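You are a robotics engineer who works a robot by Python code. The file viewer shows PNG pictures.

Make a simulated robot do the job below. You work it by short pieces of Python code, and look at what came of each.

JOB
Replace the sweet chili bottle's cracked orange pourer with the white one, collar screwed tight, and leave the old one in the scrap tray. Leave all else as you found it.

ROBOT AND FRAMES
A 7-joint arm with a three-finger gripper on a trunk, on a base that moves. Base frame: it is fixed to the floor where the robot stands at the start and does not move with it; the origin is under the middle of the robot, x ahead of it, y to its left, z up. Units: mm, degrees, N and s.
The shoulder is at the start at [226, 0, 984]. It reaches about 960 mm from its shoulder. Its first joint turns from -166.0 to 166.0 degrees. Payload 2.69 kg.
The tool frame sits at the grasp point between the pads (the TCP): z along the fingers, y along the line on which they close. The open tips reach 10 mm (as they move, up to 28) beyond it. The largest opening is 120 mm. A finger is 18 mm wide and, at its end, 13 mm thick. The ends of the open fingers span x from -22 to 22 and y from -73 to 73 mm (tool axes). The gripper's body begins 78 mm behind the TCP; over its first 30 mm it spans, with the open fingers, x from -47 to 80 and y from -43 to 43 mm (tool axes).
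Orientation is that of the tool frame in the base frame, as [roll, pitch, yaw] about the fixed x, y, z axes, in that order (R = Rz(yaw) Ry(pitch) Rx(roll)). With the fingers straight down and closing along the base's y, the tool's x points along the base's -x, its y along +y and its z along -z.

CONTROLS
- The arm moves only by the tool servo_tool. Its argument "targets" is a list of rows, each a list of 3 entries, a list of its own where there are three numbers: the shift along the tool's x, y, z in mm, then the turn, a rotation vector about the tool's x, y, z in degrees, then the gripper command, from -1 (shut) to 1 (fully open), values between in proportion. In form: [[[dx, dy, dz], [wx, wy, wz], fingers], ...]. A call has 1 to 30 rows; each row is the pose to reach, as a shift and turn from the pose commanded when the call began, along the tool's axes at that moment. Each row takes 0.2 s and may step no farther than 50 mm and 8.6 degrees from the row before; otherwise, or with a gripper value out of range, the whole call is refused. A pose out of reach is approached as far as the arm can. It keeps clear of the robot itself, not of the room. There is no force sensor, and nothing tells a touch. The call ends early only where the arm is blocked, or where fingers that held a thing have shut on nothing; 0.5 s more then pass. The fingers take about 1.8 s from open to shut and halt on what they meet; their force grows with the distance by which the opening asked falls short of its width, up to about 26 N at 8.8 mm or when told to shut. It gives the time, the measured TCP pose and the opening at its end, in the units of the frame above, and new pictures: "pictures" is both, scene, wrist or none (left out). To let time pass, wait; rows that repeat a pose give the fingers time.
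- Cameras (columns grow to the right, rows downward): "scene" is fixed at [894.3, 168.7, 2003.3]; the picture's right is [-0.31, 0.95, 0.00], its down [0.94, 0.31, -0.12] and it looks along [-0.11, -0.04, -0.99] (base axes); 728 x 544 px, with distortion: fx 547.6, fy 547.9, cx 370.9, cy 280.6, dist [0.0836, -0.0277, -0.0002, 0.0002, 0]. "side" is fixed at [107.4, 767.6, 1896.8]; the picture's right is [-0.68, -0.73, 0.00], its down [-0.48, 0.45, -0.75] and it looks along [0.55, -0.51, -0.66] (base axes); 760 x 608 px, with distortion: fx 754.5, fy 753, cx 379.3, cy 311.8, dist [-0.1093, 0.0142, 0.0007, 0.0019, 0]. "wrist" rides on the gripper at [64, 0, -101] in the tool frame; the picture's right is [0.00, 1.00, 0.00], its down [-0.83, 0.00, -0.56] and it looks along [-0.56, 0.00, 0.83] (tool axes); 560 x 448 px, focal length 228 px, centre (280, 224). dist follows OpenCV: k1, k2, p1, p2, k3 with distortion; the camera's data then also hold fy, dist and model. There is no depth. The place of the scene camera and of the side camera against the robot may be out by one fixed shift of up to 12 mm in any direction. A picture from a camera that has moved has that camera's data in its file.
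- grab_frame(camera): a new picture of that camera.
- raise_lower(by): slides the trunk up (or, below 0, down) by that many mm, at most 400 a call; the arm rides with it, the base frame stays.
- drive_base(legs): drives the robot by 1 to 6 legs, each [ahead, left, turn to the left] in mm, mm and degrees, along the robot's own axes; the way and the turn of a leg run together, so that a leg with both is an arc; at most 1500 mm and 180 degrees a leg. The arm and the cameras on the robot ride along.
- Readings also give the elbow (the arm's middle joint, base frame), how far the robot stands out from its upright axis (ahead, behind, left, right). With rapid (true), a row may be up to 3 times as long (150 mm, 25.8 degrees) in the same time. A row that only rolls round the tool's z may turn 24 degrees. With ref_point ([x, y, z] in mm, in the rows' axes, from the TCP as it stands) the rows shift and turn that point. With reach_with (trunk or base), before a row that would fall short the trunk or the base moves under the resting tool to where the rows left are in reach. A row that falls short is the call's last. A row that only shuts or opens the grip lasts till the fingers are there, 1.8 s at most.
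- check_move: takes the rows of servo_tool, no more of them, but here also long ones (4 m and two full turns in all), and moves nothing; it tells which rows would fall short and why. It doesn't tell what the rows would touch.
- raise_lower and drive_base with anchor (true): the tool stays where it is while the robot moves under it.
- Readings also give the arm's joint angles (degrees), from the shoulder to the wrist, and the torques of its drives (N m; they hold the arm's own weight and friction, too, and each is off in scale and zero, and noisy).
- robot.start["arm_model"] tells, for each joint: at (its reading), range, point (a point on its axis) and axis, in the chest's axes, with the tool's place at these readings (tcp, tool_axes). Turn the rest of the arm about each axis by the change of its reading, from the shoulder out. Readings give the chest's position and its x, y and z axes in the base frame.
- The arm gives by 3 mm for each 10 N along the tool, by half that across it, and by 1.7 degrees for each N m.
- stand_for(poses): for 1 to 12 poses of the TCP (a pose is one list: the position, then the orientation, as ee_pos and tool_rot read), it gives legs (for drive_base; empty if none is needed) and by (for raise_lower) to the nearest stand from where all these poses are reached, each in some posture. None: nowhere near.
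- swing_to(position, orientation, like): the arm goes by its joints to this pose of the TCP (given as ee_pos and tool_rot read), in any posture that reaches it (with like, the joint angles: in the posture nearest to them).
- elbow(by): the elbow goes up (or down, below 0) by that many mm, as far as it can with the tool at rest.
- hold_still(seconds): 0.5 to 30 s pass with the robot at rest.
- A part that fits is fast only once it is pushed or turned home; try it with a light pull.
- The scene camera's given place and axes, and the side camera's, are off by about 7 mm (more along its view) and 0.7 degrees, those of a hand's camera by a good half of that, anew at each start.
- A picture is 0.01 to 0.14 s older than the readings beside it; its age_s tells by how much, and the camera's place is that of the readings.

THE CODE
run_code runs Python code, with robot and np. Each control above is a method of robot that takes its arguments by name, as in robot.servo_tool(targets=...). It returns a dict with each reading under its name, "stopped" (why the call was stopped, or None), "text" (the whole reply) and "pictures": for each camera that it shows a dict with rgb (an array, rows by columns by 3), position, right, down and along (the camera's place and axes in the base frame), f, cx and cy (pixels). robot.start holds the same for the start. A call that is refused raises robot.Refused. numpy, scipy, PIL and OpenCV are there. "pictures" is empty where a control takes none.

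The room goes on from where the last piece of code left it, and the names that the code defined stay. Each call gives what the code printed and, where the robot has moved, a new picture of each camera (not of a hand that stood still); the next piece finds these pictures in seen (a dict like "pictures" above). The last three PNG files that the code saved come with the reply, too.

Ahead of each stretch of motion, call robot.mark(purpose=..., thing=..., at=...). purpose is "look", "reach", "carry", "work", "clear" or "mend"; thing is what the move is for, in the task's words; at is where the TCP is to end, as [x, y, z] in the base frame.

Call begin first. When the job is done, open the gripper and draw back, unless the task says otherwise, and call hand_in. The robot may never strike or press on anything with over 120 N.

Request:
begin()

```text
The code runs in /workdir/runs/start0.
t: 0.0
ee_pos: [556.8, -276.7, 999.7]
tool_rot: [180.0, -0.1, 180.0]
grip_width: 120.1
joint angles: [92.3, 101.3, -60.2, 104.0, 109.9, -115.2, 19.2]
joint torques: [-0.35, 16.42, 9.13, -1.95, 0.03, 0.03, 0.07]
elbow: [241.7, -351.3, 1071.8]
trunk travel left (down, up): [-561.0, 52.0]
robot x, y, heading: [2.1, 1.3, 0.3]
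stands out: [603.0, 306.0, 306.0, 417.0]
chest position: [125.9, 0.7, 983.4]
chest axes: [[1.0, 0.0, 0.0], [0.0, 1.0, 0.0], [0.0, 0.0, 1.0]]
at 0 s; pictures: scene, wrist, side
```

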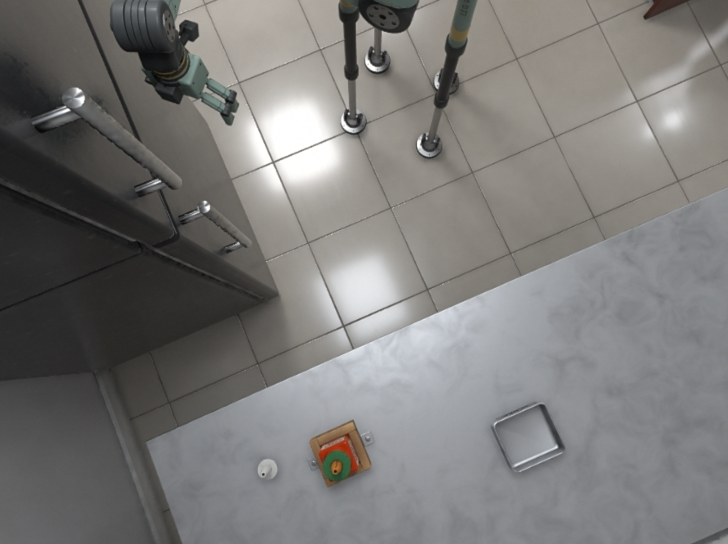

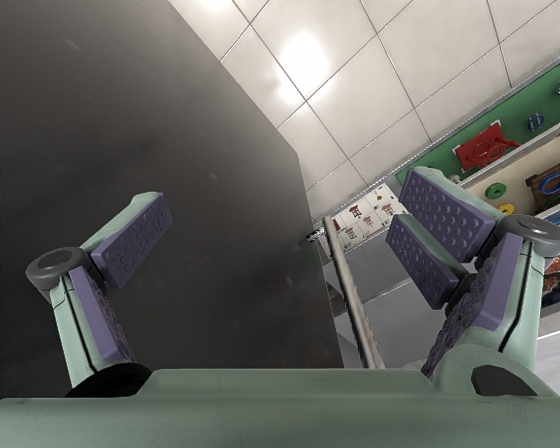

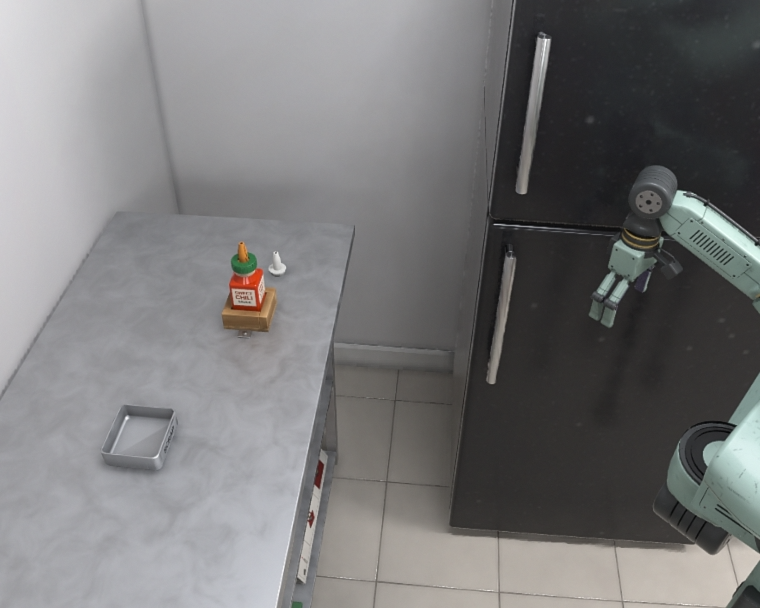

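```python
import cv2, json
from PIL import Image
s=robot.start
print(s.keys())
for k,v in s.items():
    if k not in('pictures','text'): print(k,v)
for c,p in s['pictures'].items():
    print(c,{k:(v if k!='rgb' else v.shape) for k,v in p.items()})
def crop(p,x0,y0,x1,y1,sc,name):
    im=Image.fromarray(p['rgb'] if isinstance(p,dict) else p).crop((x0,y0,x1,y1)).resize(((x1-x0)*sc,(y1-y0)*sc),Image.BICUBIC); im.save(name)
P0=s['pictures']
crop(P0['scene'],245,405,385,505,8,'a.png')
crop(P0['side'],205,230,305,345,9,'b.png')
```

```text
dict_keys(['stopped', 'text', 't', 'ee_pos', 'tool_rot', 'grip_width', 'joint angles', 'joint torques', 'elbow', 'trunk travel left (down, up)', 'robot x, y, heading', 'stands out', 'chest position', 'chest axes', 'pictures', 'arm_model'])
stopped None
t 0.0
ee_pos [556.8, -276.7, 999.7]
tool_rot [180.0, -0.1, 180.0]
grip_width 120.1
joint angles [92.3, 101.3, -60.2, 104.0, 109.9, -115.2, 19.2]
joint torques [-0.35, 16.42, 9.13, -1.95, 0.03, 0.03, 0.07]
elbow [241.7, -351.3, 1071.8]
trunk travel left (down, up) [-561.0, 52.0]
robot x, y, heading [2.1, 1.3, 0.3]
stands out [603.0, 306.0, 306.0, 417.0]
chest position [125.9, 0.7, 983.4]
chest axes [[1.0, 0.0, 0.0], [0.0, 1.0, 0.0], [0.0, 0.0, 1.0]]
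arm_model {'at': [92.34, 101.34, -60.19, 104.0, 109.94, -115.16, 19.17], 'range': [[-164.0, 164.0], [-66.0, 124.0], [-147.0, 147.0], [2.0, 147.0], [-164.0, 164.0], [-115.0, 115.0], [-172.0, 172.0]], 'point': [[100.0, 0.0, 100.0], [100.0, 0.0, 0.0], [95.7, -105.8, 21.2], [116.3, -350.5, 88.0], [220.8, -349.2, 147.9], [430.1, -276.5, 252.0], [430.1, -276.5, 182.0]], 'axis': [[0.0, 0.0, -1.0], [-0.9992, 0.0409, 0.0], [-0.0401, -0.9797, 0.1966], [-0.4897, 0.1908, 0.8507], [0.8548, 0.2973, 0.4254], [0.3285, -0.9445, 0.0], [0.0002, 0.0, -1.0]], 'slides': [False, False, False, False, False, False, False], 'tcp': [430.1, -276.4, 16.6], 'tool_axes': [[-1.0, -0.0001, -0.0002], [-0.0001, 1.0, 0.0], [0.0002, 0.0, -1.0]]}
scene {'position': array([ 894.3,  168.7, 2003.3]), 'right': array([-0.3099,  0.9508,  0.    ]), 'down': array([ 0.9439,  0.3077, -0.1196]), 'along': array([-0.1137, -0.0371, -0.9928]), 'f': 547.6, 'cx': 370.9, 'cy': 280.6, 'fy': 547.9, 'dist': array([ 0.0836, -0.0277, -0.0002,  0.0002,  0.    ]), 'model': 'radial', 'age_s': 0.049, 'rgb': (544, 728, 3)}
wrist {'position': array([ 492.4, -277.7, 1101.9]), 'right': array([-0.0045,  1.    , -0.0011]), 'down': array([0.8314, 0.0044, 0.5556]), 'along': array([ 0.5557,  0.0016, -0.8314]), 'f': 228.2, 'cx': 280.0, 'cy': 224.0, 'age_s': 0.041, 'rgb': (448, 560, 3)}
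side {'position': array([ 107.4,  767.6, 1896.8]), 'right': array([-0.6844, -0.7291,  0.    ]), 'down': array([-0.4832,  0.4536, -0.7489]), 'along': array([ 0.546 , -0.5125, -0.6627]), 'f': 754.5, 'cx': 379.3, 'cy': 311.8, 'fy': 753.0, 'dist': array([-0.1093,  0.0142,  0.0007,  0.0019,  0.    ]), 'model': 'radial', 'age_s': 0.03, 'rgb': (608, 760, 3)}
at 0 s; pictures: a.png, b.png
```

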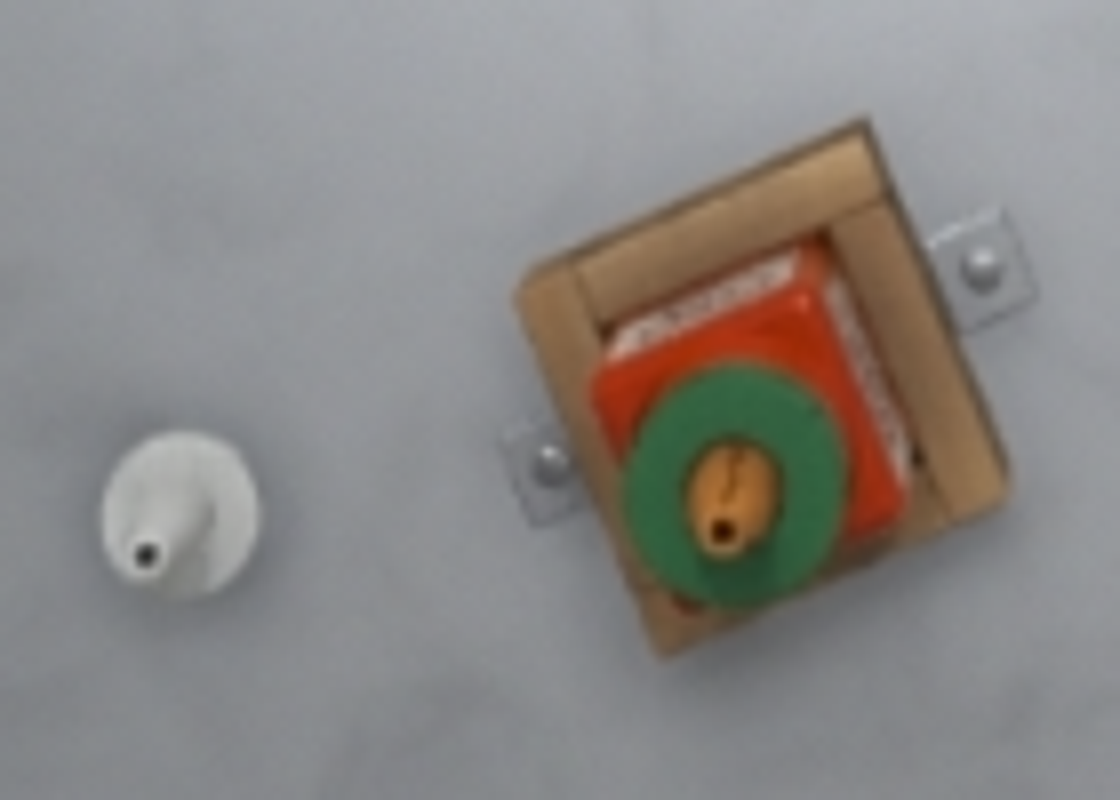

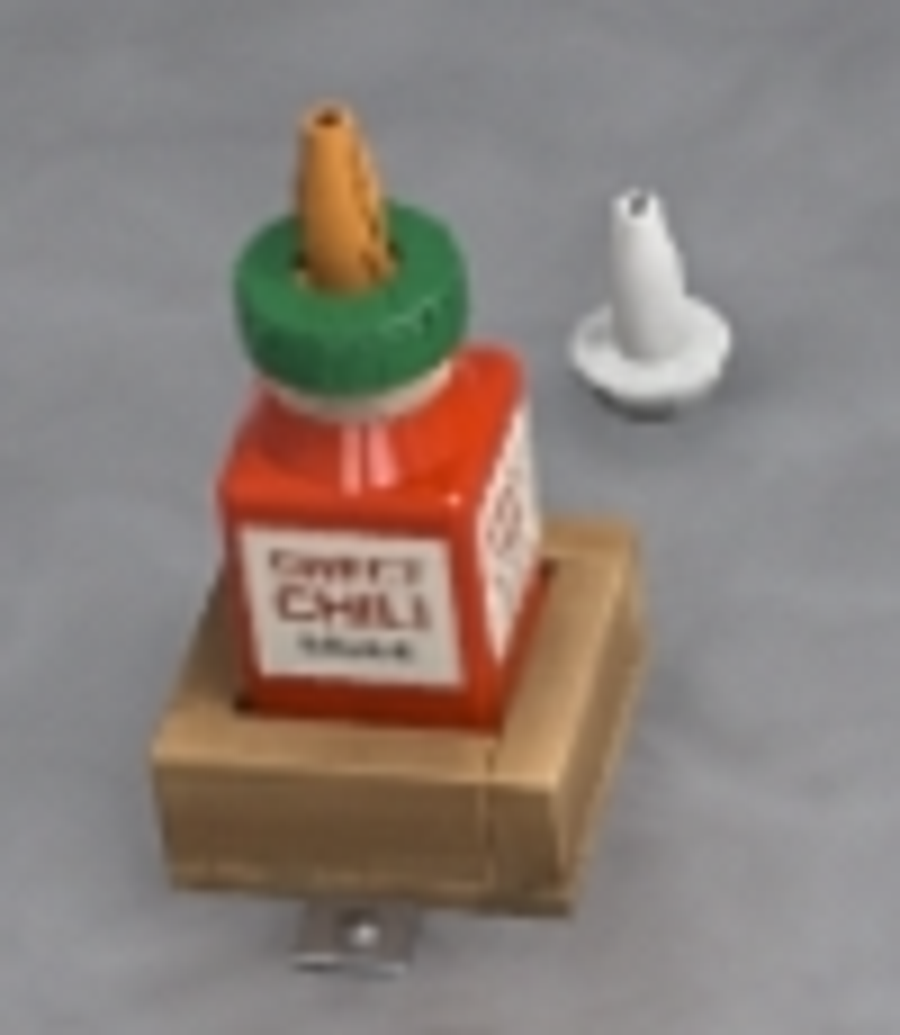

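```python
from scipy.spatial.transform import Rotation as Rot
from scipy.optimize import least_squares
np.set_printoptions(precision=2,suppress=True,linewidth=150)
def Kof(p): return np.array([[p['f'],0,p['cx']],[0,p.get('fy',p['f']),p['cy']],[0,0,1.]]), np.array(p.get('dist',np.zeros(5)),float)
def Rof(p):
    M=np.array([p['right'],p['down'],p['along']],float).T
    u,_,vt=np.linalg.svd(M); return u@vt
def ray(p,uv):
    K,d=Kof(p); x=cv2.undistortPoints(np.array([[uv]],float),K,d)[0,0]
    v=Rof(p)@np.array([x[0],x[1],1]); return np.array(p['position'],float),v/np.linalg.norm(v)
def proj(p,X):
    K,d=Kof(p); X=np.atleast_2d(np.array(X,float)); Xc=(X-p['position'])@Rof(p)
    return cv2.projectPoints(Xc,np.zeros(3),np.zeros(3),K,d)[0][:,0]
def tri(*obs):
    A=np.zeros((3,3));b=np.zeros(3);rs=[]
    for p,uv in obs:
        o,v=ray(p,uv);M=np.eye(3)-np.outer(v,v);A+=M;b+=M@o;rs.append((o,M))
    X=np.linalg.solve(A,b); return X,[round(float(np.linalg.norm(M@(X-o))),1) for o,M in rs]
def onz(p,uv,z):
    o,v=ray(p,uv); return o+v*(z-o[2])/v[2]
sc,sd=P0['scene'],P0['side']
A=lambda x,y:(245+x/8,405+y/8); B=lambda x,y:(205+x/9,230+y/9)
print('orange tip',tri((sc,A(722,530)),(sd,B(327,119))))
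print('white tip',tri((sc,A(147,554)),(sd,B(638,204))))
print('white flange',tri((sc,A(180,514)),(sd,B(651,341))))
print('collar top',tri((sc,A(733,490)),(sd,B(350,268))))
print('holder c1',tri((sc,A(866,122)),(sd,B(553,785))))
print('holder c2',tri((sc,A(1010,497)),(sd,B(153,752))))
print('holder c3',tri((sc,A(515,285)),(sd,B(638,525))))
print('bolt',tri((sc,A(981,268)),(sd,B(360,932))))
print('table corner',tri((sc,(146.5,441)),(sd,(354.5,226))))
crop(sc,480,390,580,485,8,'a.png'); crop(sd,90,395,190,480,8,'b.png')
```

```text
orange tip (array([1106.18,  178.21, 1066.21]), [3.2, 3.2])
white tip (array([1180.38,   54.4 ,  939.5 ]), [3.8, 3.8])
white flange (array([1180.46,   54.59,  898.69]), [4.1, 4.1])
collar top (array([1106.42,  177.99, 1027.05]), [3.0, 3.0])
holder c1 (array([1039.9 ,  183.79,  927.69]), [5.1, 5.1])
holder c2 (array([1109.62,  241.71,  926.93]), [3.6, 3.6])
holder c3 (array([1101.16,  115.57,  924.33]), [4.4, 4.4])
bolt (array([1068.62,  221.11,  888.54]), [3.9, 3.9])
table corner (array([1206.44, -190.48,  877.52]), [4.6, 4.6])
at 0 s; pictures: a.png, b.png
```

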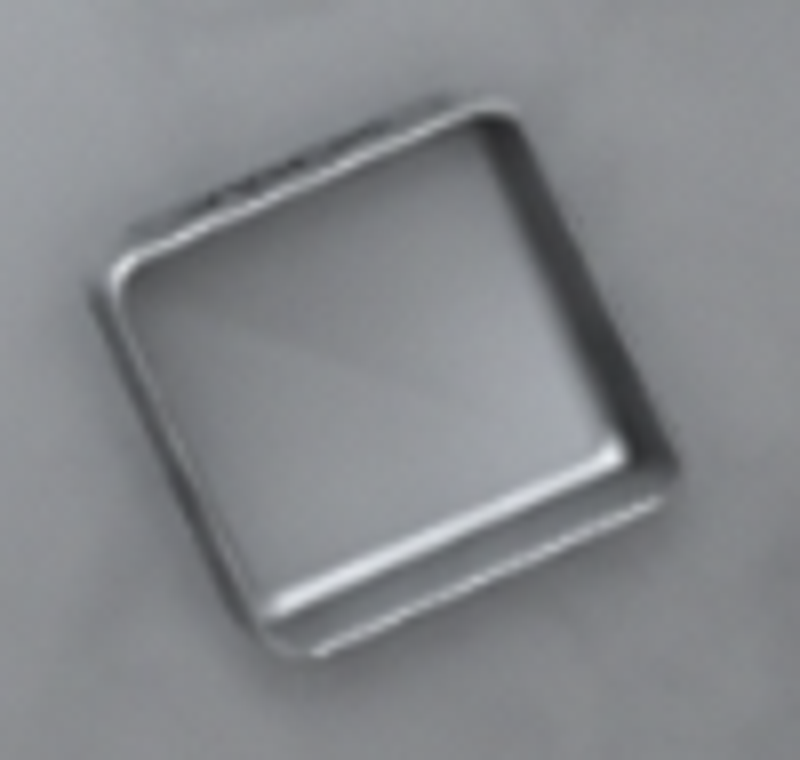

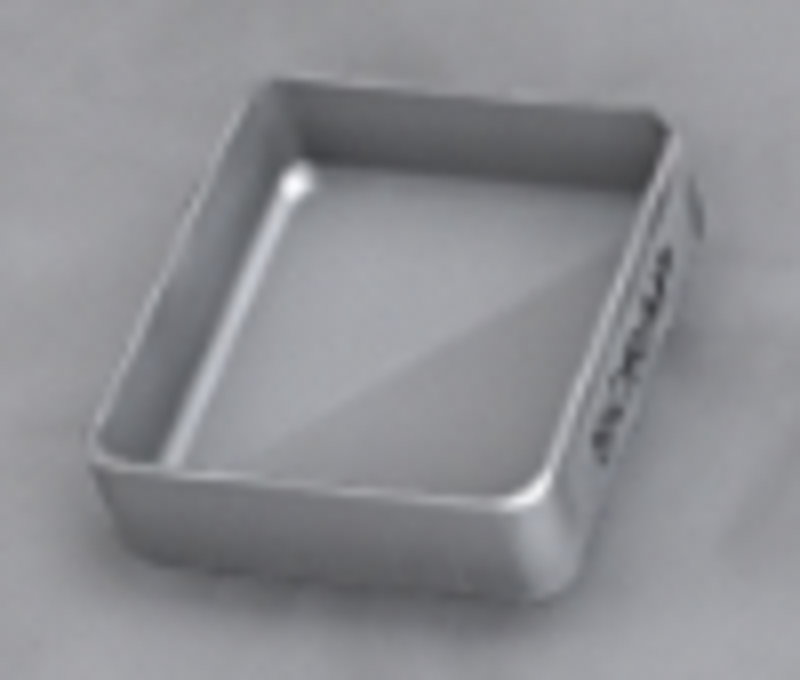

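```python
A2=lambda x,y:(480+x/8,390+y/8); B2=lambda x,y:(90+x/8,395+y/8)
cs=[tri((sc,A2(*a)),(sd,B2(*b))) for a,b in [((115,275),(670,120)),((505,105),(535,495)),((675,485),(97,460)),((285,652),(265,80))]]
for c in cs: print(c)
print('tray',np.mean([c[0] for c in cs],0))
e1=onz(sc,(146.5,441),880);e2=onz(sc,(727,189),880);print(e1,e2,np.degrees(np.arctan2(*(e2-e1)[[1,0]])))
print(onz(sd,(354.5,226),880),onz(sd,(279,607),880),onz(sd,(118,212),880),onz(sd,(0,398),880))
print('fridge bottom corner',onz(sc,(279,294),0),onz(sd,(450,527),0),tri((sc,(279,294)),(sd,(450,527))),onz(sd,(690,545),30))
print('handle top',tri((sc,(73,98)),(sd,(543,35))),tri((sc,(178,184)),(sd,(522,192))),tri((sc,(204,207)),(sd,(510,253))),tri((sc,(249,244)),(sd,(491,382))))
print('feet',[onz(sc,u,10) for u in [(353,122),(429,146),(377,61),(446,82)]])
print('tcp',proj(sc,s['ee_pos']),proj(sd,s['ee_pos']))
for yaw in (180,220):
  print(robot.stand_for(poses=[[1106,178,1020,180,0,yaw],[1106,178,1150,180,0,yaw],[1180,54,910,180,0,yaw],[950,540,920,180,0,yaw]])['text'])
crop(sc,100,0,260,140,6,'a.png'); crop(sd,570,160,720,340,6,'b.png')
```

```text
(array([962.86, 442.07, 922.13]), [4.5, 4.5])
(array([894.79, 517.71, 923.18]), [3.5, 3.5])
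(array([966.72, 579.83, 919.48]), [3.8, 3.8])
(array([1032.2 ,  502.56,  923.29]), [4.0, 4.0])
tray [964.14 510.54 922.02]
[1203.08 -193.49  880.  ] [360.93 760.4  880.  ] 131.43994974606363
[1206.11 -184.11  880.  ] [578.82 522.06 880.  ] [1650.56  194.32  880.  ] [1250.91  659.24  880.  ]
fridge bottom corner [ 816.29 -211.09    0.  ] [ 845.82 -205.      0.  ] (array([ 824.52, -194.44,   39.62]), [11.2, 11.2]) [ 320.45 -633.98   30.  ]
handle top (array([ 754.03, -185.5 , 1469.12]), [4.1, 4.1]) (array([ 752.82, -183.64, 1185.88]), [2.6, 2.6]) (array([ 755.93, -182.28, 1052.07]), [5.5, 5.5]) (array([ 755.62, -180.77,  702.48]), [5.9, 5.9])
feet [array([ 114.41, -156.6 ,   10.  ]), array([114.64, 143.97,  10.  ]), array([-140.23, -144.23,   10.  ]), array([-141.86,  129.97,   10.  ])]
tcp [[202.31 103.03]] [[625.85 301.56]]
legs: None
by: None
legs: None
by: None
at 0 s; pictures: scene, wrist, side, a.png, b.png
```

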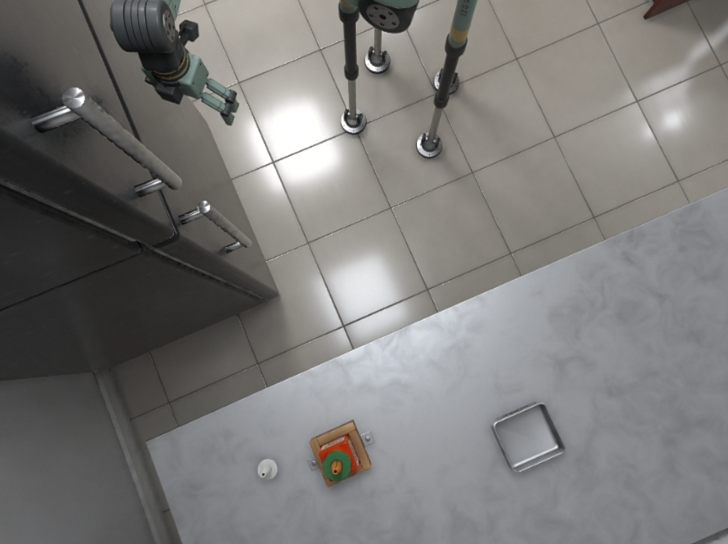

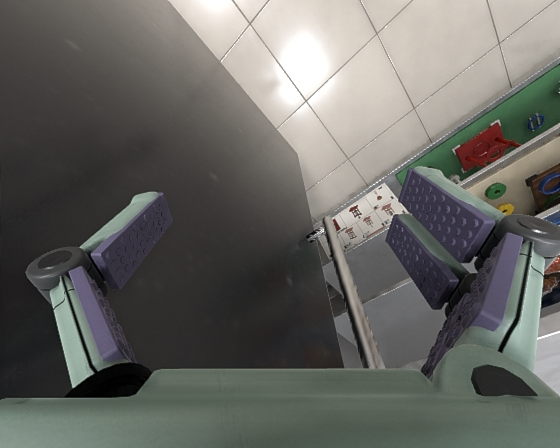

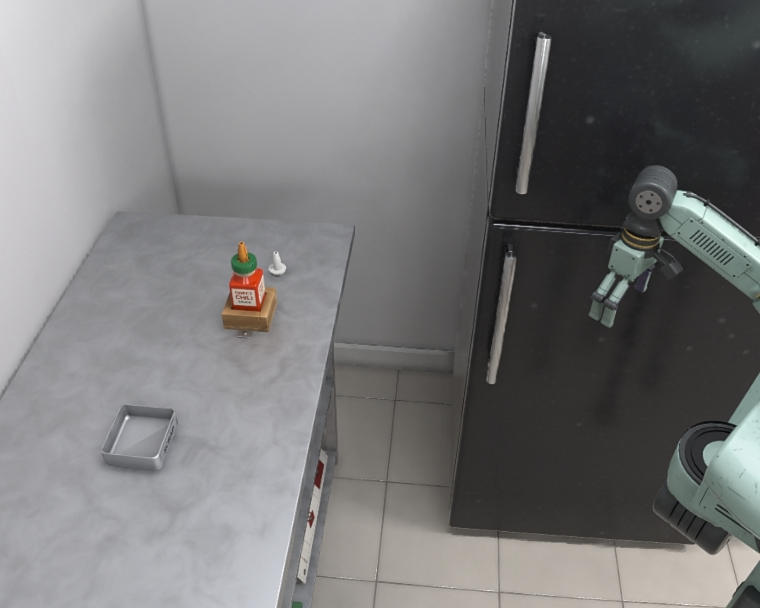

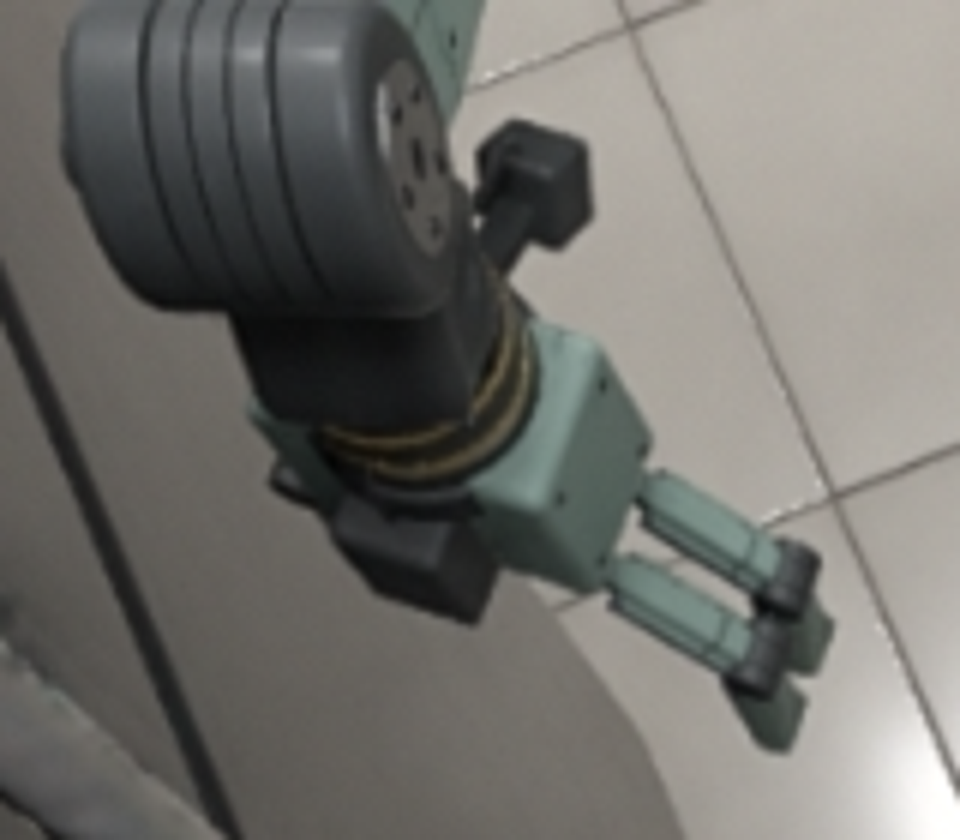

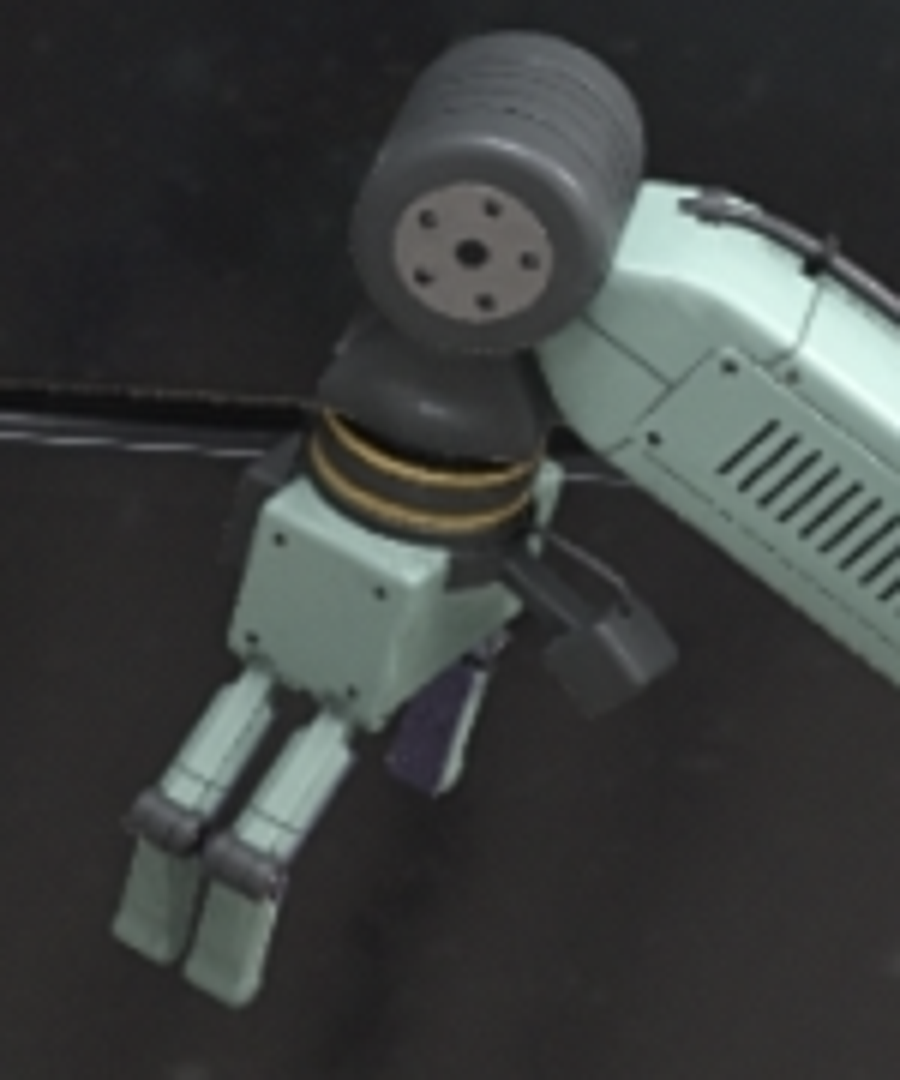

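```python
am=s['arm_model']; q0=np.array(am['at']); rng=np.array(am['range']); PT=np.array(am['point']); AX=np.array(am['axis']); AX/=np.linalg.norm(AX,axis=1)[:,None]
T0=np.array(am['tcp']); RT0=np.array(am['tool_axes']).T
def fk(q):
    R=np.eye(3);t=np.zeros(3);pts=[]
    for i in range(7):
        pts.append(R@PT[i]+t)
        Ri=Rot.from_rotvec(AX[i]*np.radians(q[i]-q0[i])).as_matrix()
        t=R@(PT[i]-Ri@PT[i])+t;R=R@Ri
    return R@T0+t,R@RT0,np.array(pts)
def RPY(r): return Rot.from_euler('xyz',r,degrees=True).as_matrix()
def ik(p,R,qi,w=0.01):
    def f(q):
        a,b,_=fk(q); return np.r_[a-p,300*Rot.from_matrix(b@R.T).as_rotvec(),w*(q-qi)]
    r=least_squares(f,np.clip(qi,rng[:,0]+.01,rng[:,1]-.01),bounds=(rng[:,0],rng[:,1])); return r.x,np.linalg.norm(r.fun[:6])
for d in (350,420,480,540,600,650):
    for dz in (-130,-15,60,90,110):
        q,e=ik(np.array([100+d,0,dz]),RPY([180,0,180]),q0+np.array([-40,0,0,0,0,0,30]))
        print(d,dz,round(e,1),q.round(0),fk(q)[2][3].round(0))
```

```text
350 -130 0.0 [  64.   89.  -71.  131.  102. -105.   68.] [ 289. -308.    6.]
350 -15 0.0 [  61.  100.  -58.  121.  116. -111.   68.] [ 295. -294.   78.]
350 60 0.0 [  60.  107.  -53.  113.  123. -115.   66.] [ 293. -279.  126.]
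350 90 0.0 [  61.  112.  -52.  109.  126. -115.   63.] [ 283. -271.  154.]
350 110 0.0 [  62.  115.  -52.  106.  128. -115.   61.] [ 274. -265.  173.]
420 -130 0.0 [  58.   90.  -73.  118.   98. -105.   61.] [ 321. -286.    9.]
420 -15 0.0 [  55.  100.  -63.  109.  109. -112.   60.] [ 328. -270.   76.]
420 60 0.0 [  54.  108.  -59.  101.  116. -115.   58.] [ 323. -254.  129.]
420 90 0.0 [  54.  113.  -59.   97.  119. -115.   55.] [ 314. -245.  158.]
420 110 0.0 [  55.  116.  -60.   94.  122. -115.   54.] [ 307. -239.  177.]
480 -130 0.0 [  52.   91.  -75.  106.   95. -104.   54.] [ 349. -262.   14.]
480 -15 0.0 [  49.  100.  -66.   97.  104. -112.   53.] [ 355. -245.   78.]
480 60 0.0 [  48.  109.  -64.   89.  111. -115.   50.] [ 350. -226.  132.]
480 90 0.0 [  47.  114.  -65.   85.  114. -115.   48.] [ 342. -216.  160.]
480 110 0.0 [  47.  118.  -66.   82.  116. -115.   46.] [ 335. -208.  179.]
540 -130 0.0 [  46.   92.  -76.   92.   92. -103.   47.] [ 376. -233.   20.]
540 -15 0.0 [  42.  101.  -69.   84.  100. -111.   45.] [ 381. -212.   84.]
540 60 0.0 [  40.  110.  -69.   75.  105. -115.   42.] [ 377. -190.  135.]
540 90 0.0 [  39.  115.  -71.   70.  109. -115.   39.] [ 370. -177.  163.]
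540 110 0.0 [  39.  119.  -73.   66.  112. -115.   37.] [ 364. -167.  181.]
600 -130 0.0 [  38.   93.  -78.   76.   90. -102.   39.] [ 404. -194.   28.]
600 -15 0.0 [  34.  103.  -73.   67.   96. -110.   36.] [ 407. -168.   91.]
600 60 0.0 [  30.  111.  -73.   56.   99. -115.   31.] [ 405. -138.  138.]
600 90 0.0 [  28.  116.  -78.   50.  104. -115.   28.] [ 399. -120.  165.]
600 110 0.0 [  26.  120.  -84.   45.  108. -115.   25.] [ 394. -104.  183.]
650 -130 0.0 [  30.   95.  -80.   60.   89. -101.   30.] [ 428. -149.   36.]
650 -15 0.0 [  25.  105.  -77.   48.   92. -110.   25.] [ 429. -114.   99.]
650 60 0.0 [  16.  112.  -78.   30.   91. -115.   16.] [427. -58. 143.]
650 90 2.8 [   6.  118.  -99.   11.  105. -115.    6.] [423.  -1. 162.]
650 110 10.4 [   6.  120. -107.   11.  112. -115.    6.] [419.  -0. 171.]
at 0 s; pictures: none, as the robot has not moved
```

```python
th=np.radians(41.4); N=np.array([np.cos(th),np.sin(th)]); L=np.array([-np.sin(th),np.cos(th)])
R2=lambda a:np.array([[np.cos(np.radians(a)),-np.sin(np.radians(a))],[np.sin(np.radians(a)),np.cos(np.radians(a))]])
def sim(legs,p=np.array([2.1,1.3]),h=.3):
    out=[];p=p.copy()
    for a,l,t in legs:
        for i in range(50):
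            p=p+R2(h+t/100)@np.array([a,l])/50;h+=t/50;out.append((p.copy(),h))
    return out
goal=410*N-185*L; print(goal)
for leg1 in ([0,0,41.1],[150,30,41.1],[250,60,41.1],[300,100,41.1]):
    p,h=sim([leg1])[-1]; d=R2(-h)@(goal-p); o=sim([leg1,[*d,0]])
    hand=np.array([p+R2(h)@[553,-281] for p,h in o]); elb=np.array([p+R2(h)@[240,-353] for p,h in o]);b=np.array([p for p,h in o])
    H=np.array([755,-183])
    print(leg1,d,'hand-handle',np.linalg.norm(hand-H,axis=1).min(),'hand l',(hand@L).min(),'elbow',np.linalg.norm(elb-H,axis=1).min(),'base',np.linalg.norm(b-H,axis=1).min(),'hand-bottle',np.linalg.norm(hand-[1106,178],axis=1).min())
```

```text
[429.89 132.37]
[0, 0, 41.1] [ 407.57 -184.59] hand-handle 154.86510508573858 hand l -572.3059607524015 elbow 174.24715292288127 base 452.9395160497798 hand-bottle 132.81801806155198
[150, 30, 41.1] [ 259.79 -160.55] hand-handle 116.98022643332526 hand l -573.8068635641323 elbow 191.44562931812737 base 452.93951604978076 hand-bottle 132.81801806155286
[250, 60, 41.1] [ 157.85 -153.68] hand-handle 97.98036661630626 hand l -574.6558135353932 elbow 213.41138271465653 base 452.93951604978076 hand-bottle 132.8180180615529
[300, 100, 41.1] [  98.28 -173.16] hand-handle 94.269761258446 hand l -574.7011587629581 elbow 218.59004626056367 base 452.93951604977923 hand-bottle 132.8180180615515
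at 0 s; pictures: none, as the robot has not moved
```

```python
def show(r):
    print({k:r[k] for k in ('stopped','t','ee_pos','tool_rot','grip_width','joint angles','joint torques','elbow','robot x, y, heading','chest position')})
leg1=[50,30,41.1]
o=sim([leg1]); print(min(np.linalg.norm(p+R2(h)@[553,-281]-H) for p,h in o), o[-1])
hp=goal+R2(41.4)@[553,-281]
robot.mark(purpose='reach',thing='collar of the sweet chili bottle',at=[float(hp[0]),float(hp[1]),1048])
r=robot.raise_lower(by=48); show(r)
r=robot.drive_base(legs=[leg1]); show(r)
x,y,h=r['robot x, y, heading']
if r['stopped'] is None:
    d=R2(-h)@(hp-np.array(r['ee_pos'][:2])); print(d)
    r=robot.drive_base(legs=[[float(d[0]),float(d[1]),0]]); show(r)
```

```text
144.11743803439072 (array([37.38, 46.16]), 41.400000000000006)
{'stopped': None, 't': 1.2, 'ee_pos': [556.9, -277.4, 1048.2], 'tool_rot': [180.0, -0.1, 180.0], 'grip_width': 120.1, 'joint angles': [92.4, 101.4, -60.2, 104.0, 110.0, -115.1, 19.1], 'joint torques': [-0.62, 16.92, 9.07, -2.29, 0.12, -0.11, 0.01], 'elbow': [242.3, -351.6, 1119.2], 'robot x, y, heading': [2.1, 1.3, 0.3], 'chest position': [126.2, -1.0, 1031.0]}
{'stopped': None, 't': 3.8, 'ee_pos': [632.4, 209.6, 1049.0], 'tool_rot': [180.0, 0.0, -138.0], 'grip_width': 120.1, 'joint angles': [92.4, 101.5, -60.2, 103.9, 110.0, -115.1, 19.1], 'joint torques': [-0.3, 16.14, 9.07, -2.26, 0.11, -0.02, 0.0], 'elbow': [448.3, -53.6, 1114.3], 'robot x, y, heading': [35.3, 42.6, 41.8], 'chest position': [128.2, 129.0, 1030.5]}
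[ 348.58 -207.45]
{'stopped': None, 't': 6.6, 'ee_pos': [1030.3, 295.8, 1047.1], 'tool_rot': [-180.0, 0.1, -137.9], 'grip_width': 120.1, 'joint angles': [92.4, 101.5, -60.2, 103.9, 110.0, -115.1, 19.1], 'joint torques': [-0.14, 16.25, 8.89, -2.19, 0.03, -0.01, 0.02], 'elbow': [849.0, 33.7, 1119.8], 'robot x, y, heading': [429.4, 128.7, 42.0], 'chest position': [526.0, 212.9, 1030.7]}
at 7 s; pictures: scene, wrist, side
```

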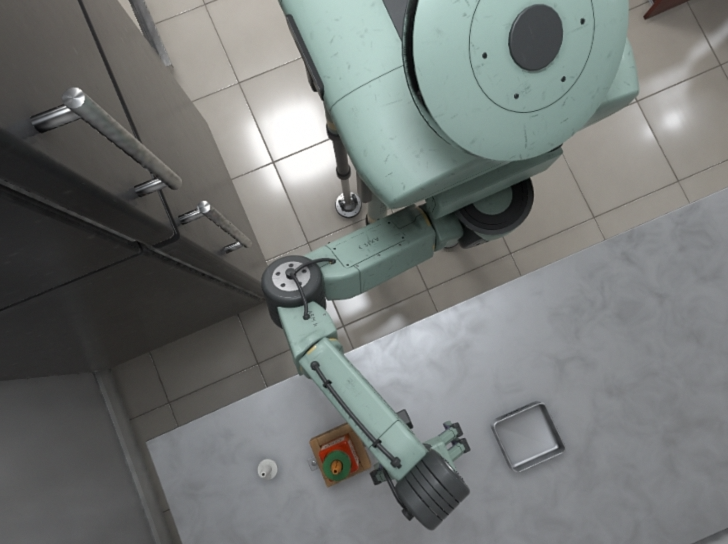

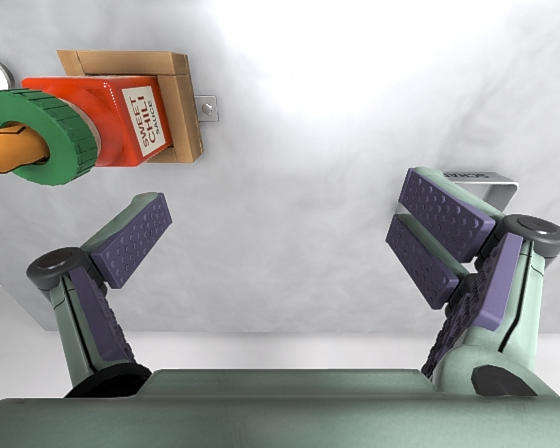

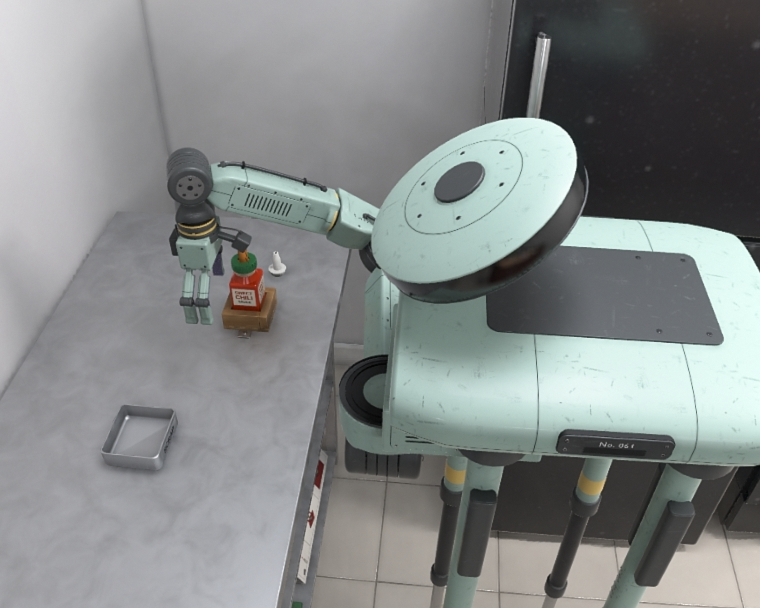

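```python
W=[seen['wrist']]; S1=dict(seen)
print({k:v for k,v in W[0].items() if k!='rgb'})
last=r
cmdP=np.array(r['ee_pos']); cmdR=RPY(r['tool_rot'])
def down(yaw): return RPY([180,0,yaw])
def g(mm): return float(np.clip(mm/60-1,-1,1))
def rows(ps):
    return [[(cmdR.T@(np.array(p)-cmdP)).tolist(),np.degrees(Rot.from_matrix(cmdR.T@R).as_rotvec()).tolist(),float(f)] for p,R,f in ps]
LOG=[]
def go(ps,pics='both',**kw):
    global cmdP,cmdR,last
    r=robot.servo_tool(targets=rows(ps),**({'pictures':pics} if pics else {}),**kw)
    last=r;LOG.append(r)
    if r['stopped'] is None: cmdP=np.array(ps[-1][0],float);cmdR=ps[-1][1]
    else:
        print(r['text']);cmdP=np.array(r['ee_pos']);cmdR=RPY(r['tool_rot'])
    show(r);return r
sm=lambda t:np.clip(t,0,1)**2*(3-2*np.clip(t,0,1))
def circ(c,rad,n=72): a=np.linspace(0,2*np.pi,n); return np.array(c)+np.c_[rad*np.cos(a),rad*np.sin(a),0*a]
def over(p,curves,box,k,name):
    x0,y0,x1,y1=box
    im=cv2.resize(np.ascontiguousarray(p['rgb'][y0:y1,x0:x1]),None,fx=k,fy=k,interpolation=cv2.INTER_CUBIC)
    for c in curves:
        for u in (proj(p,c)-[x0,y0])*k: cv2.circle(im,(int(u[0]),int(u[1])),1,(0,0,255),-1)
    Image.fromarray(im).save(name)
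over(W[0],[circ([1106,178,1027],25),circ([1106,178,1005],25),[[1039.9,183.8,927],[1109.6,241.7,927],[1101,115.6,925],[1068.6,221,888.5]]],(0,30,240,210),5,'a.png')
p0=cmdP.copy();p1=np.array([1106,178,1112.]);y0=-137.9;n=19
path=[]
for i in range(1,n+1):
    t=i/n;p=p0+(p1-p0)*sm(t);p[2]=p0[2]+(p1[2]-p0[2])*sm(t*2)
    path.append((p,down(y0-158*t),g(120-40*t)))
print(robot.check_move(targets=rows(path))['text'])
def toch(p,R,r=None):
    r=r or last;C=np.array(r['chest axes']).T; return C.T@(p-np.array(r['chest position'])),C.T@R
print(last['chest axes'],ik(*toch(p1,path[-1][1]),np.array(last['joint angles'])+[0,0,0,0,0,0,140]))
```

```text
{'position': array([ 983.3,  252.5, 1148.5]), 'right': array([-0.67,  0.74,  0.  ]), 'down': array([0.61, 0.56, 0.56]), 'along': array([ 0.41,  0.37, -0.83]), 'f': 228.2, 'cx': 280.0, 'cy': 224.0, 'age_s': 0.036}
would fall short: row 10, 11, 12, 13, 14, 15, 16, 17, 18, 19 (row 10: the arm would meet the robot's body; short by 13.0 mm and 10.0 degrees; another posture of the arm reaches the last pose; with reach_with the robot looks for a place from which the rows are in reach)
[[0.7412, 0.6713, -0.0004], [-0.6713, 0.7412, 0.0001], [0.0004, 0.0002, 1.0]] (array([  96.5 ,  113.14,  -67.85,   77.58,  109.95, -115.  ,  148.2 ]), np.float64(0.0015247630865859623))
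at 7 s; pictures: scene, wrist, side, a.png
```

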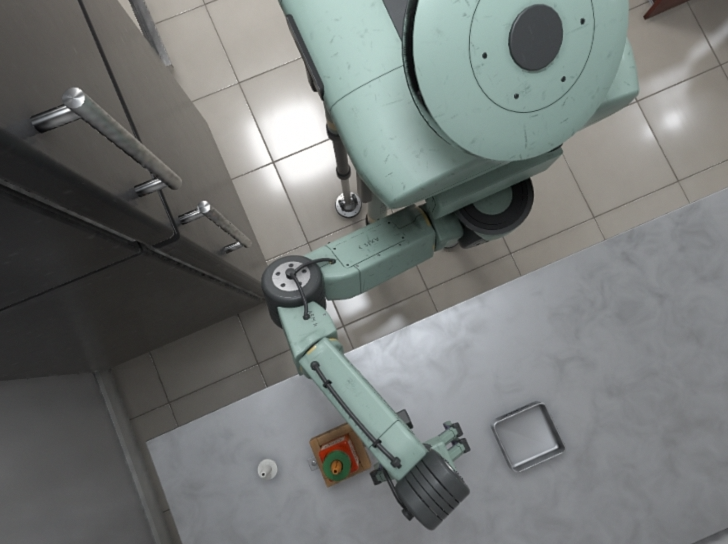

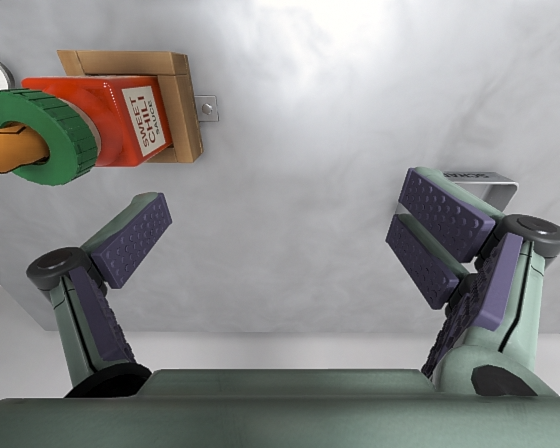

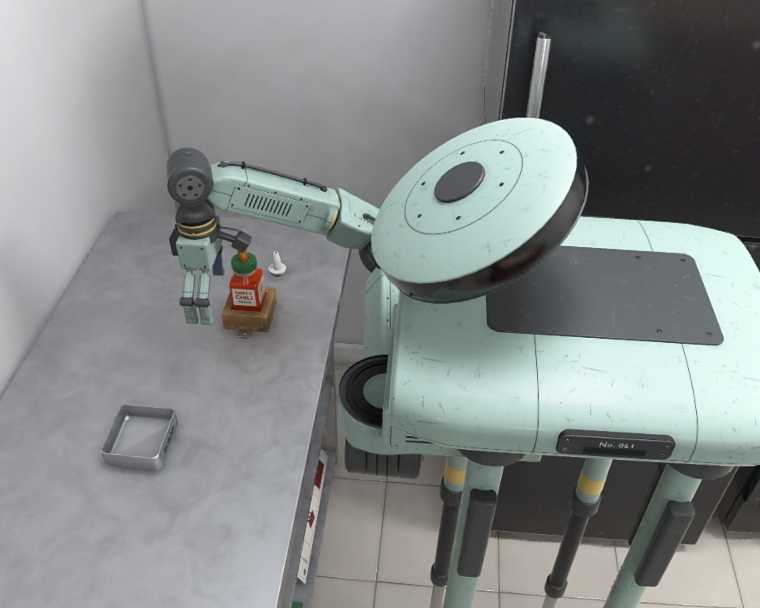

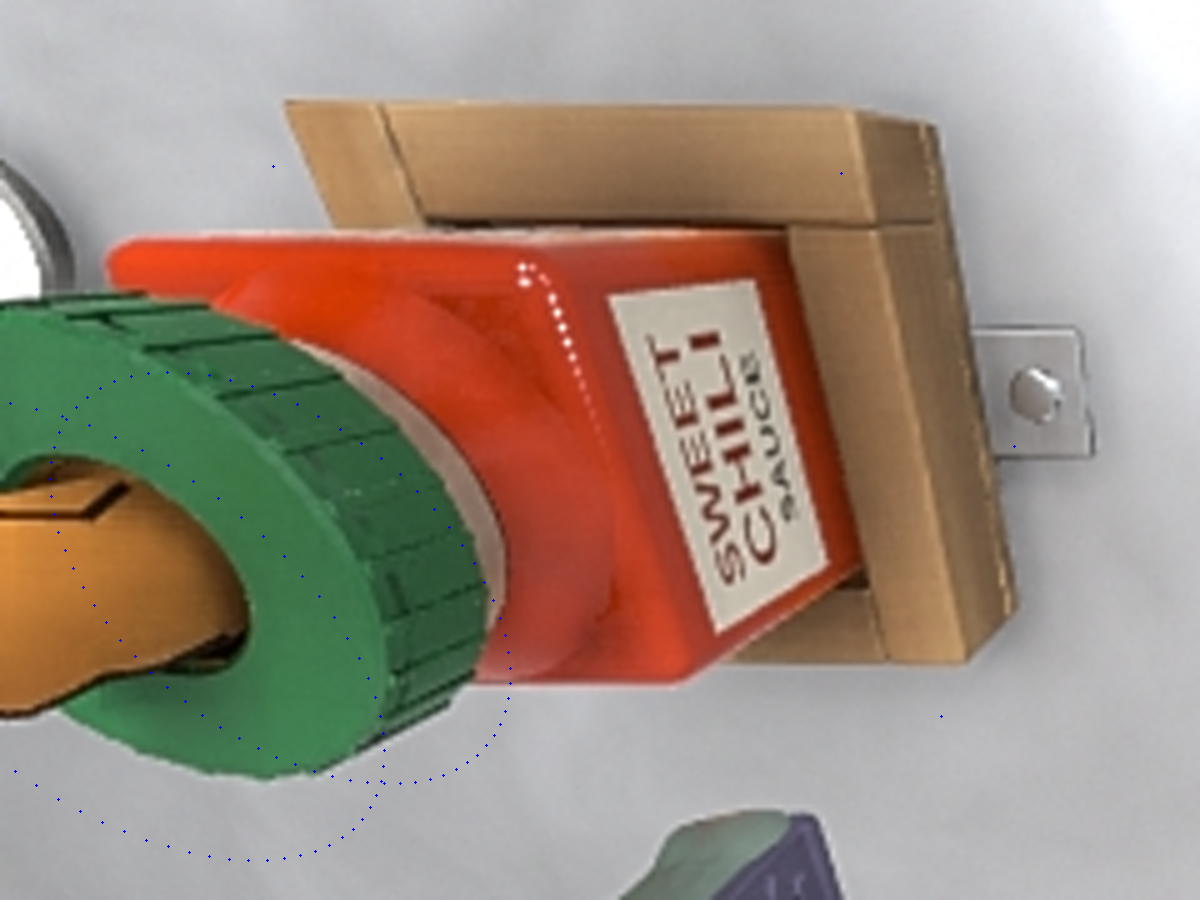

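```python
C=np.array(last['chest axes']).T; sh=np.array(last['chest position'])+C@[100,0,0]
print(sh)
for d in (450,520,600):
  for az in (-60,-50,-40,-30,-20,0,30):
    out=[]
    for z in (910,1030,1080,1115,1135):
        p=np.r_[sh[:2]+R2(42.1+az)@[d,0],z]
        mid=p.copy();mid[2]=min(z,1047)
        t=robot.check_move(targets=rows([(mid,cmdR,1),(p,cmdR,1)]))['text']
        out.append('X' if 'would fall short: row' in t else 'ok')
    print(d,az,out)
print(t)
```

```text
[ 600.12  280.03 1030.66]
450 -60 ['ok', 'ok', 'ok', 'X', 'X']
450 -50 ['ok', 'ok', 'ok', 'ok', 'X']
450 -40 ['ok', 'ok', 'ok', 'ok', 'X']
450 -30 ['ok', 'ok', 'ok', 'ok', 'X']
450 -20 ['ok', 'ok', 'ok', 'ok', 'ok']
450 0 ['ok', 'ok', 'ok', 'ok', 'ok']
450 30 ['ok', 'ok', 'ok', 'ok', 'ok']
520 -60 ['ok', 'ok', 'ok', 'X', 'X']
520 -50 ['ok', 'ok', 'ok', 'X', 'X']
520 -40 ['ok', 'ok', 'ok', 'ok', 'X']
520 -30 ['ok', 'ok', 'ok', 'ok', 'ok']
520 -20 ['ok', 'ok', 'ok', 'ok', 'ok']
520 0 ['ok', 'ok', 'ok', 'ok', 'ok']
520 30 ['ok', 'ok', 'ok', 'ok', 'ok']
600 -60 ['ok', 'ok', 'ok', 'X', 'X']
600 -50 ['ok', 'ok', 'ok', 'ok', 'X']
600 -40 ['ok', 'ok', 'ok', 'ok', 'ok']
600 -30 ['ok', 'ok', 'ok', 'ok', 'ok']
600 -20 ['ok', 'ok', 'ok', 'ok', 'ok']
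600 0 ['ok', 'ok', 'ok', 'ok', 'ok']
600 30 ['ok', 'ok', 'ok', 'ok', 'ok']
every row is in reach
at 7 s; pictures: scene, wrist, side
```

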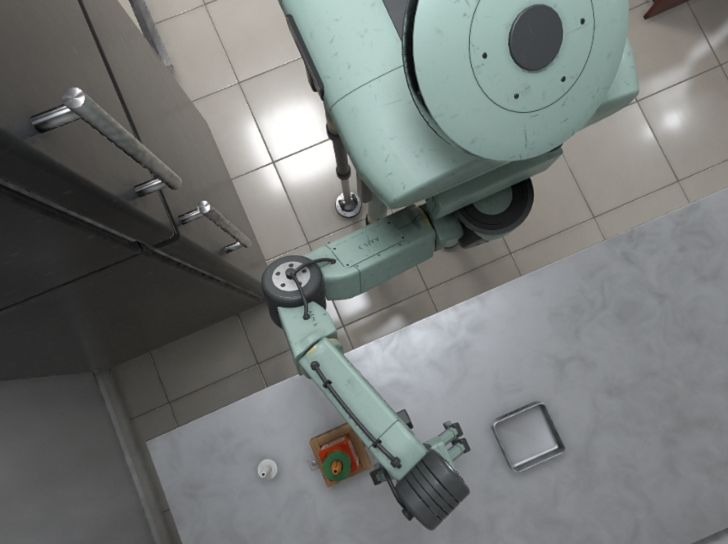

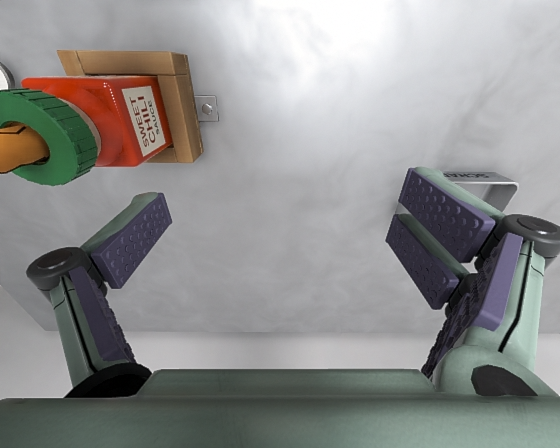

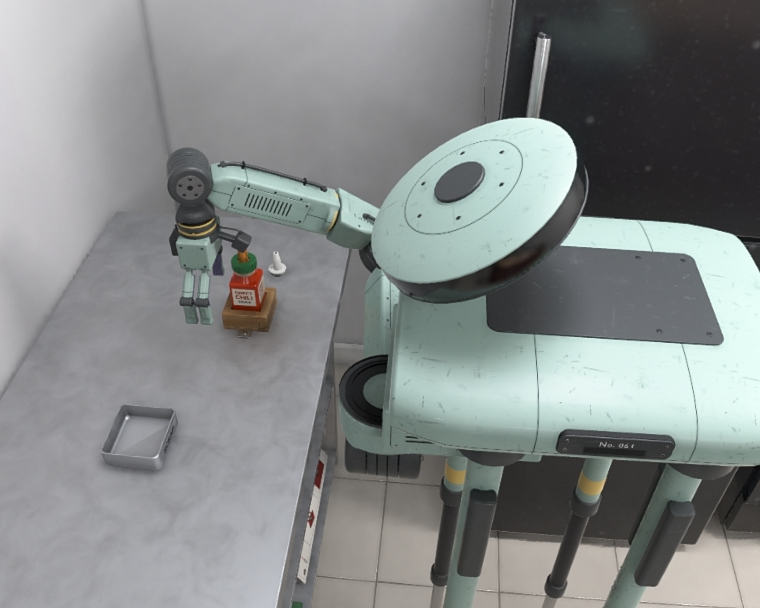

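```python
Bt=np.array([1097,169.]); bp=np.array(last['robot x, y, heading'][:2])
p0=cmdP.copy();p1=np.r_[bp+R2(15)@(Bt-bp),1114];n=17
path=[]
for i in range(1,n+1):
    t=i/n;path.append((p0+(p1-p0)*sm(t),down(y0-140*t),g(120-42*t)))
t=robot.check_move(targets=rows(path))['text'];print(p1,t)
print(ik(*toch(p1-[0,0,80],path[-1][1]),np.array(last['joint angles'])+[0,0,0,0,0,0,140]))
if t.startswith('every'):
    robot.mark(purpose='reach',thing='collar of the sweet chili bottle',at=[1097,169,1114])
    r=go(path);W.append(r['pictures']['wrist'])
    if r['stopped'] is None and r['ee_pos'][2]>1108:
        r=robot.drive_base(legs=[[0,0,-15]]);show(r);last=r
        cmdP=np.array(r['ee_pos']); cmdR=RPY(r['tool_rot'])
    Image.fromarray(W[-1]['rgb']).save('a.png')
```

```text
[1063.82  340.41 1114.  ] every row is in reach
(array([  84.71,  102.03,  -64.45,   98.16,  106.77, -112.8 ,  159.65]), np.float64(0.00029852693067160437))
{'stopped': None, 't': 10.5, 'ee_pos': [1063.7, 341.0, 1114.7], 'tool_rot': [-179.8, 0.1, 82.0], 'grip_width': 77.9, 'joint angles': [83.8, 113.5, -64.2, 87.8, 115.0, -114.6, 155.3], 'joint torques': [0.06, 16.51, 9.11, -2.58, -0.03, 0.05, -0.01], 'elbow': [863.3, 87.2, 1189.0], 'robot x, y, heading': [429.9, 128.8, 42.0], 'chest position': [526.1, 212.8, 1030.2]}
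{'stopped': None, 't': 11.9, 'ee_pos': [1098.5, 167.6, 1114.0], 'tool_rot': [-179.7, 0.1, 66.9], 'grip_width': 77.9, 'joint angles': [83.8, 113.4, -64.2, 87.8, 115.0, -114.6, 155.0], 'joint torques': [-0.28, 17.33, 8.33, -2.47, -0.16, -0.07, 0.03], 'elbow': [839.7, -24.8, 1185.1], 'robot x, y, heading': [434.0, 127.4, 26.8], 'chest position': [545.2, 184.5, 1029.8]}
at 12 s; pictures: scene, wrist, side, a.png
```

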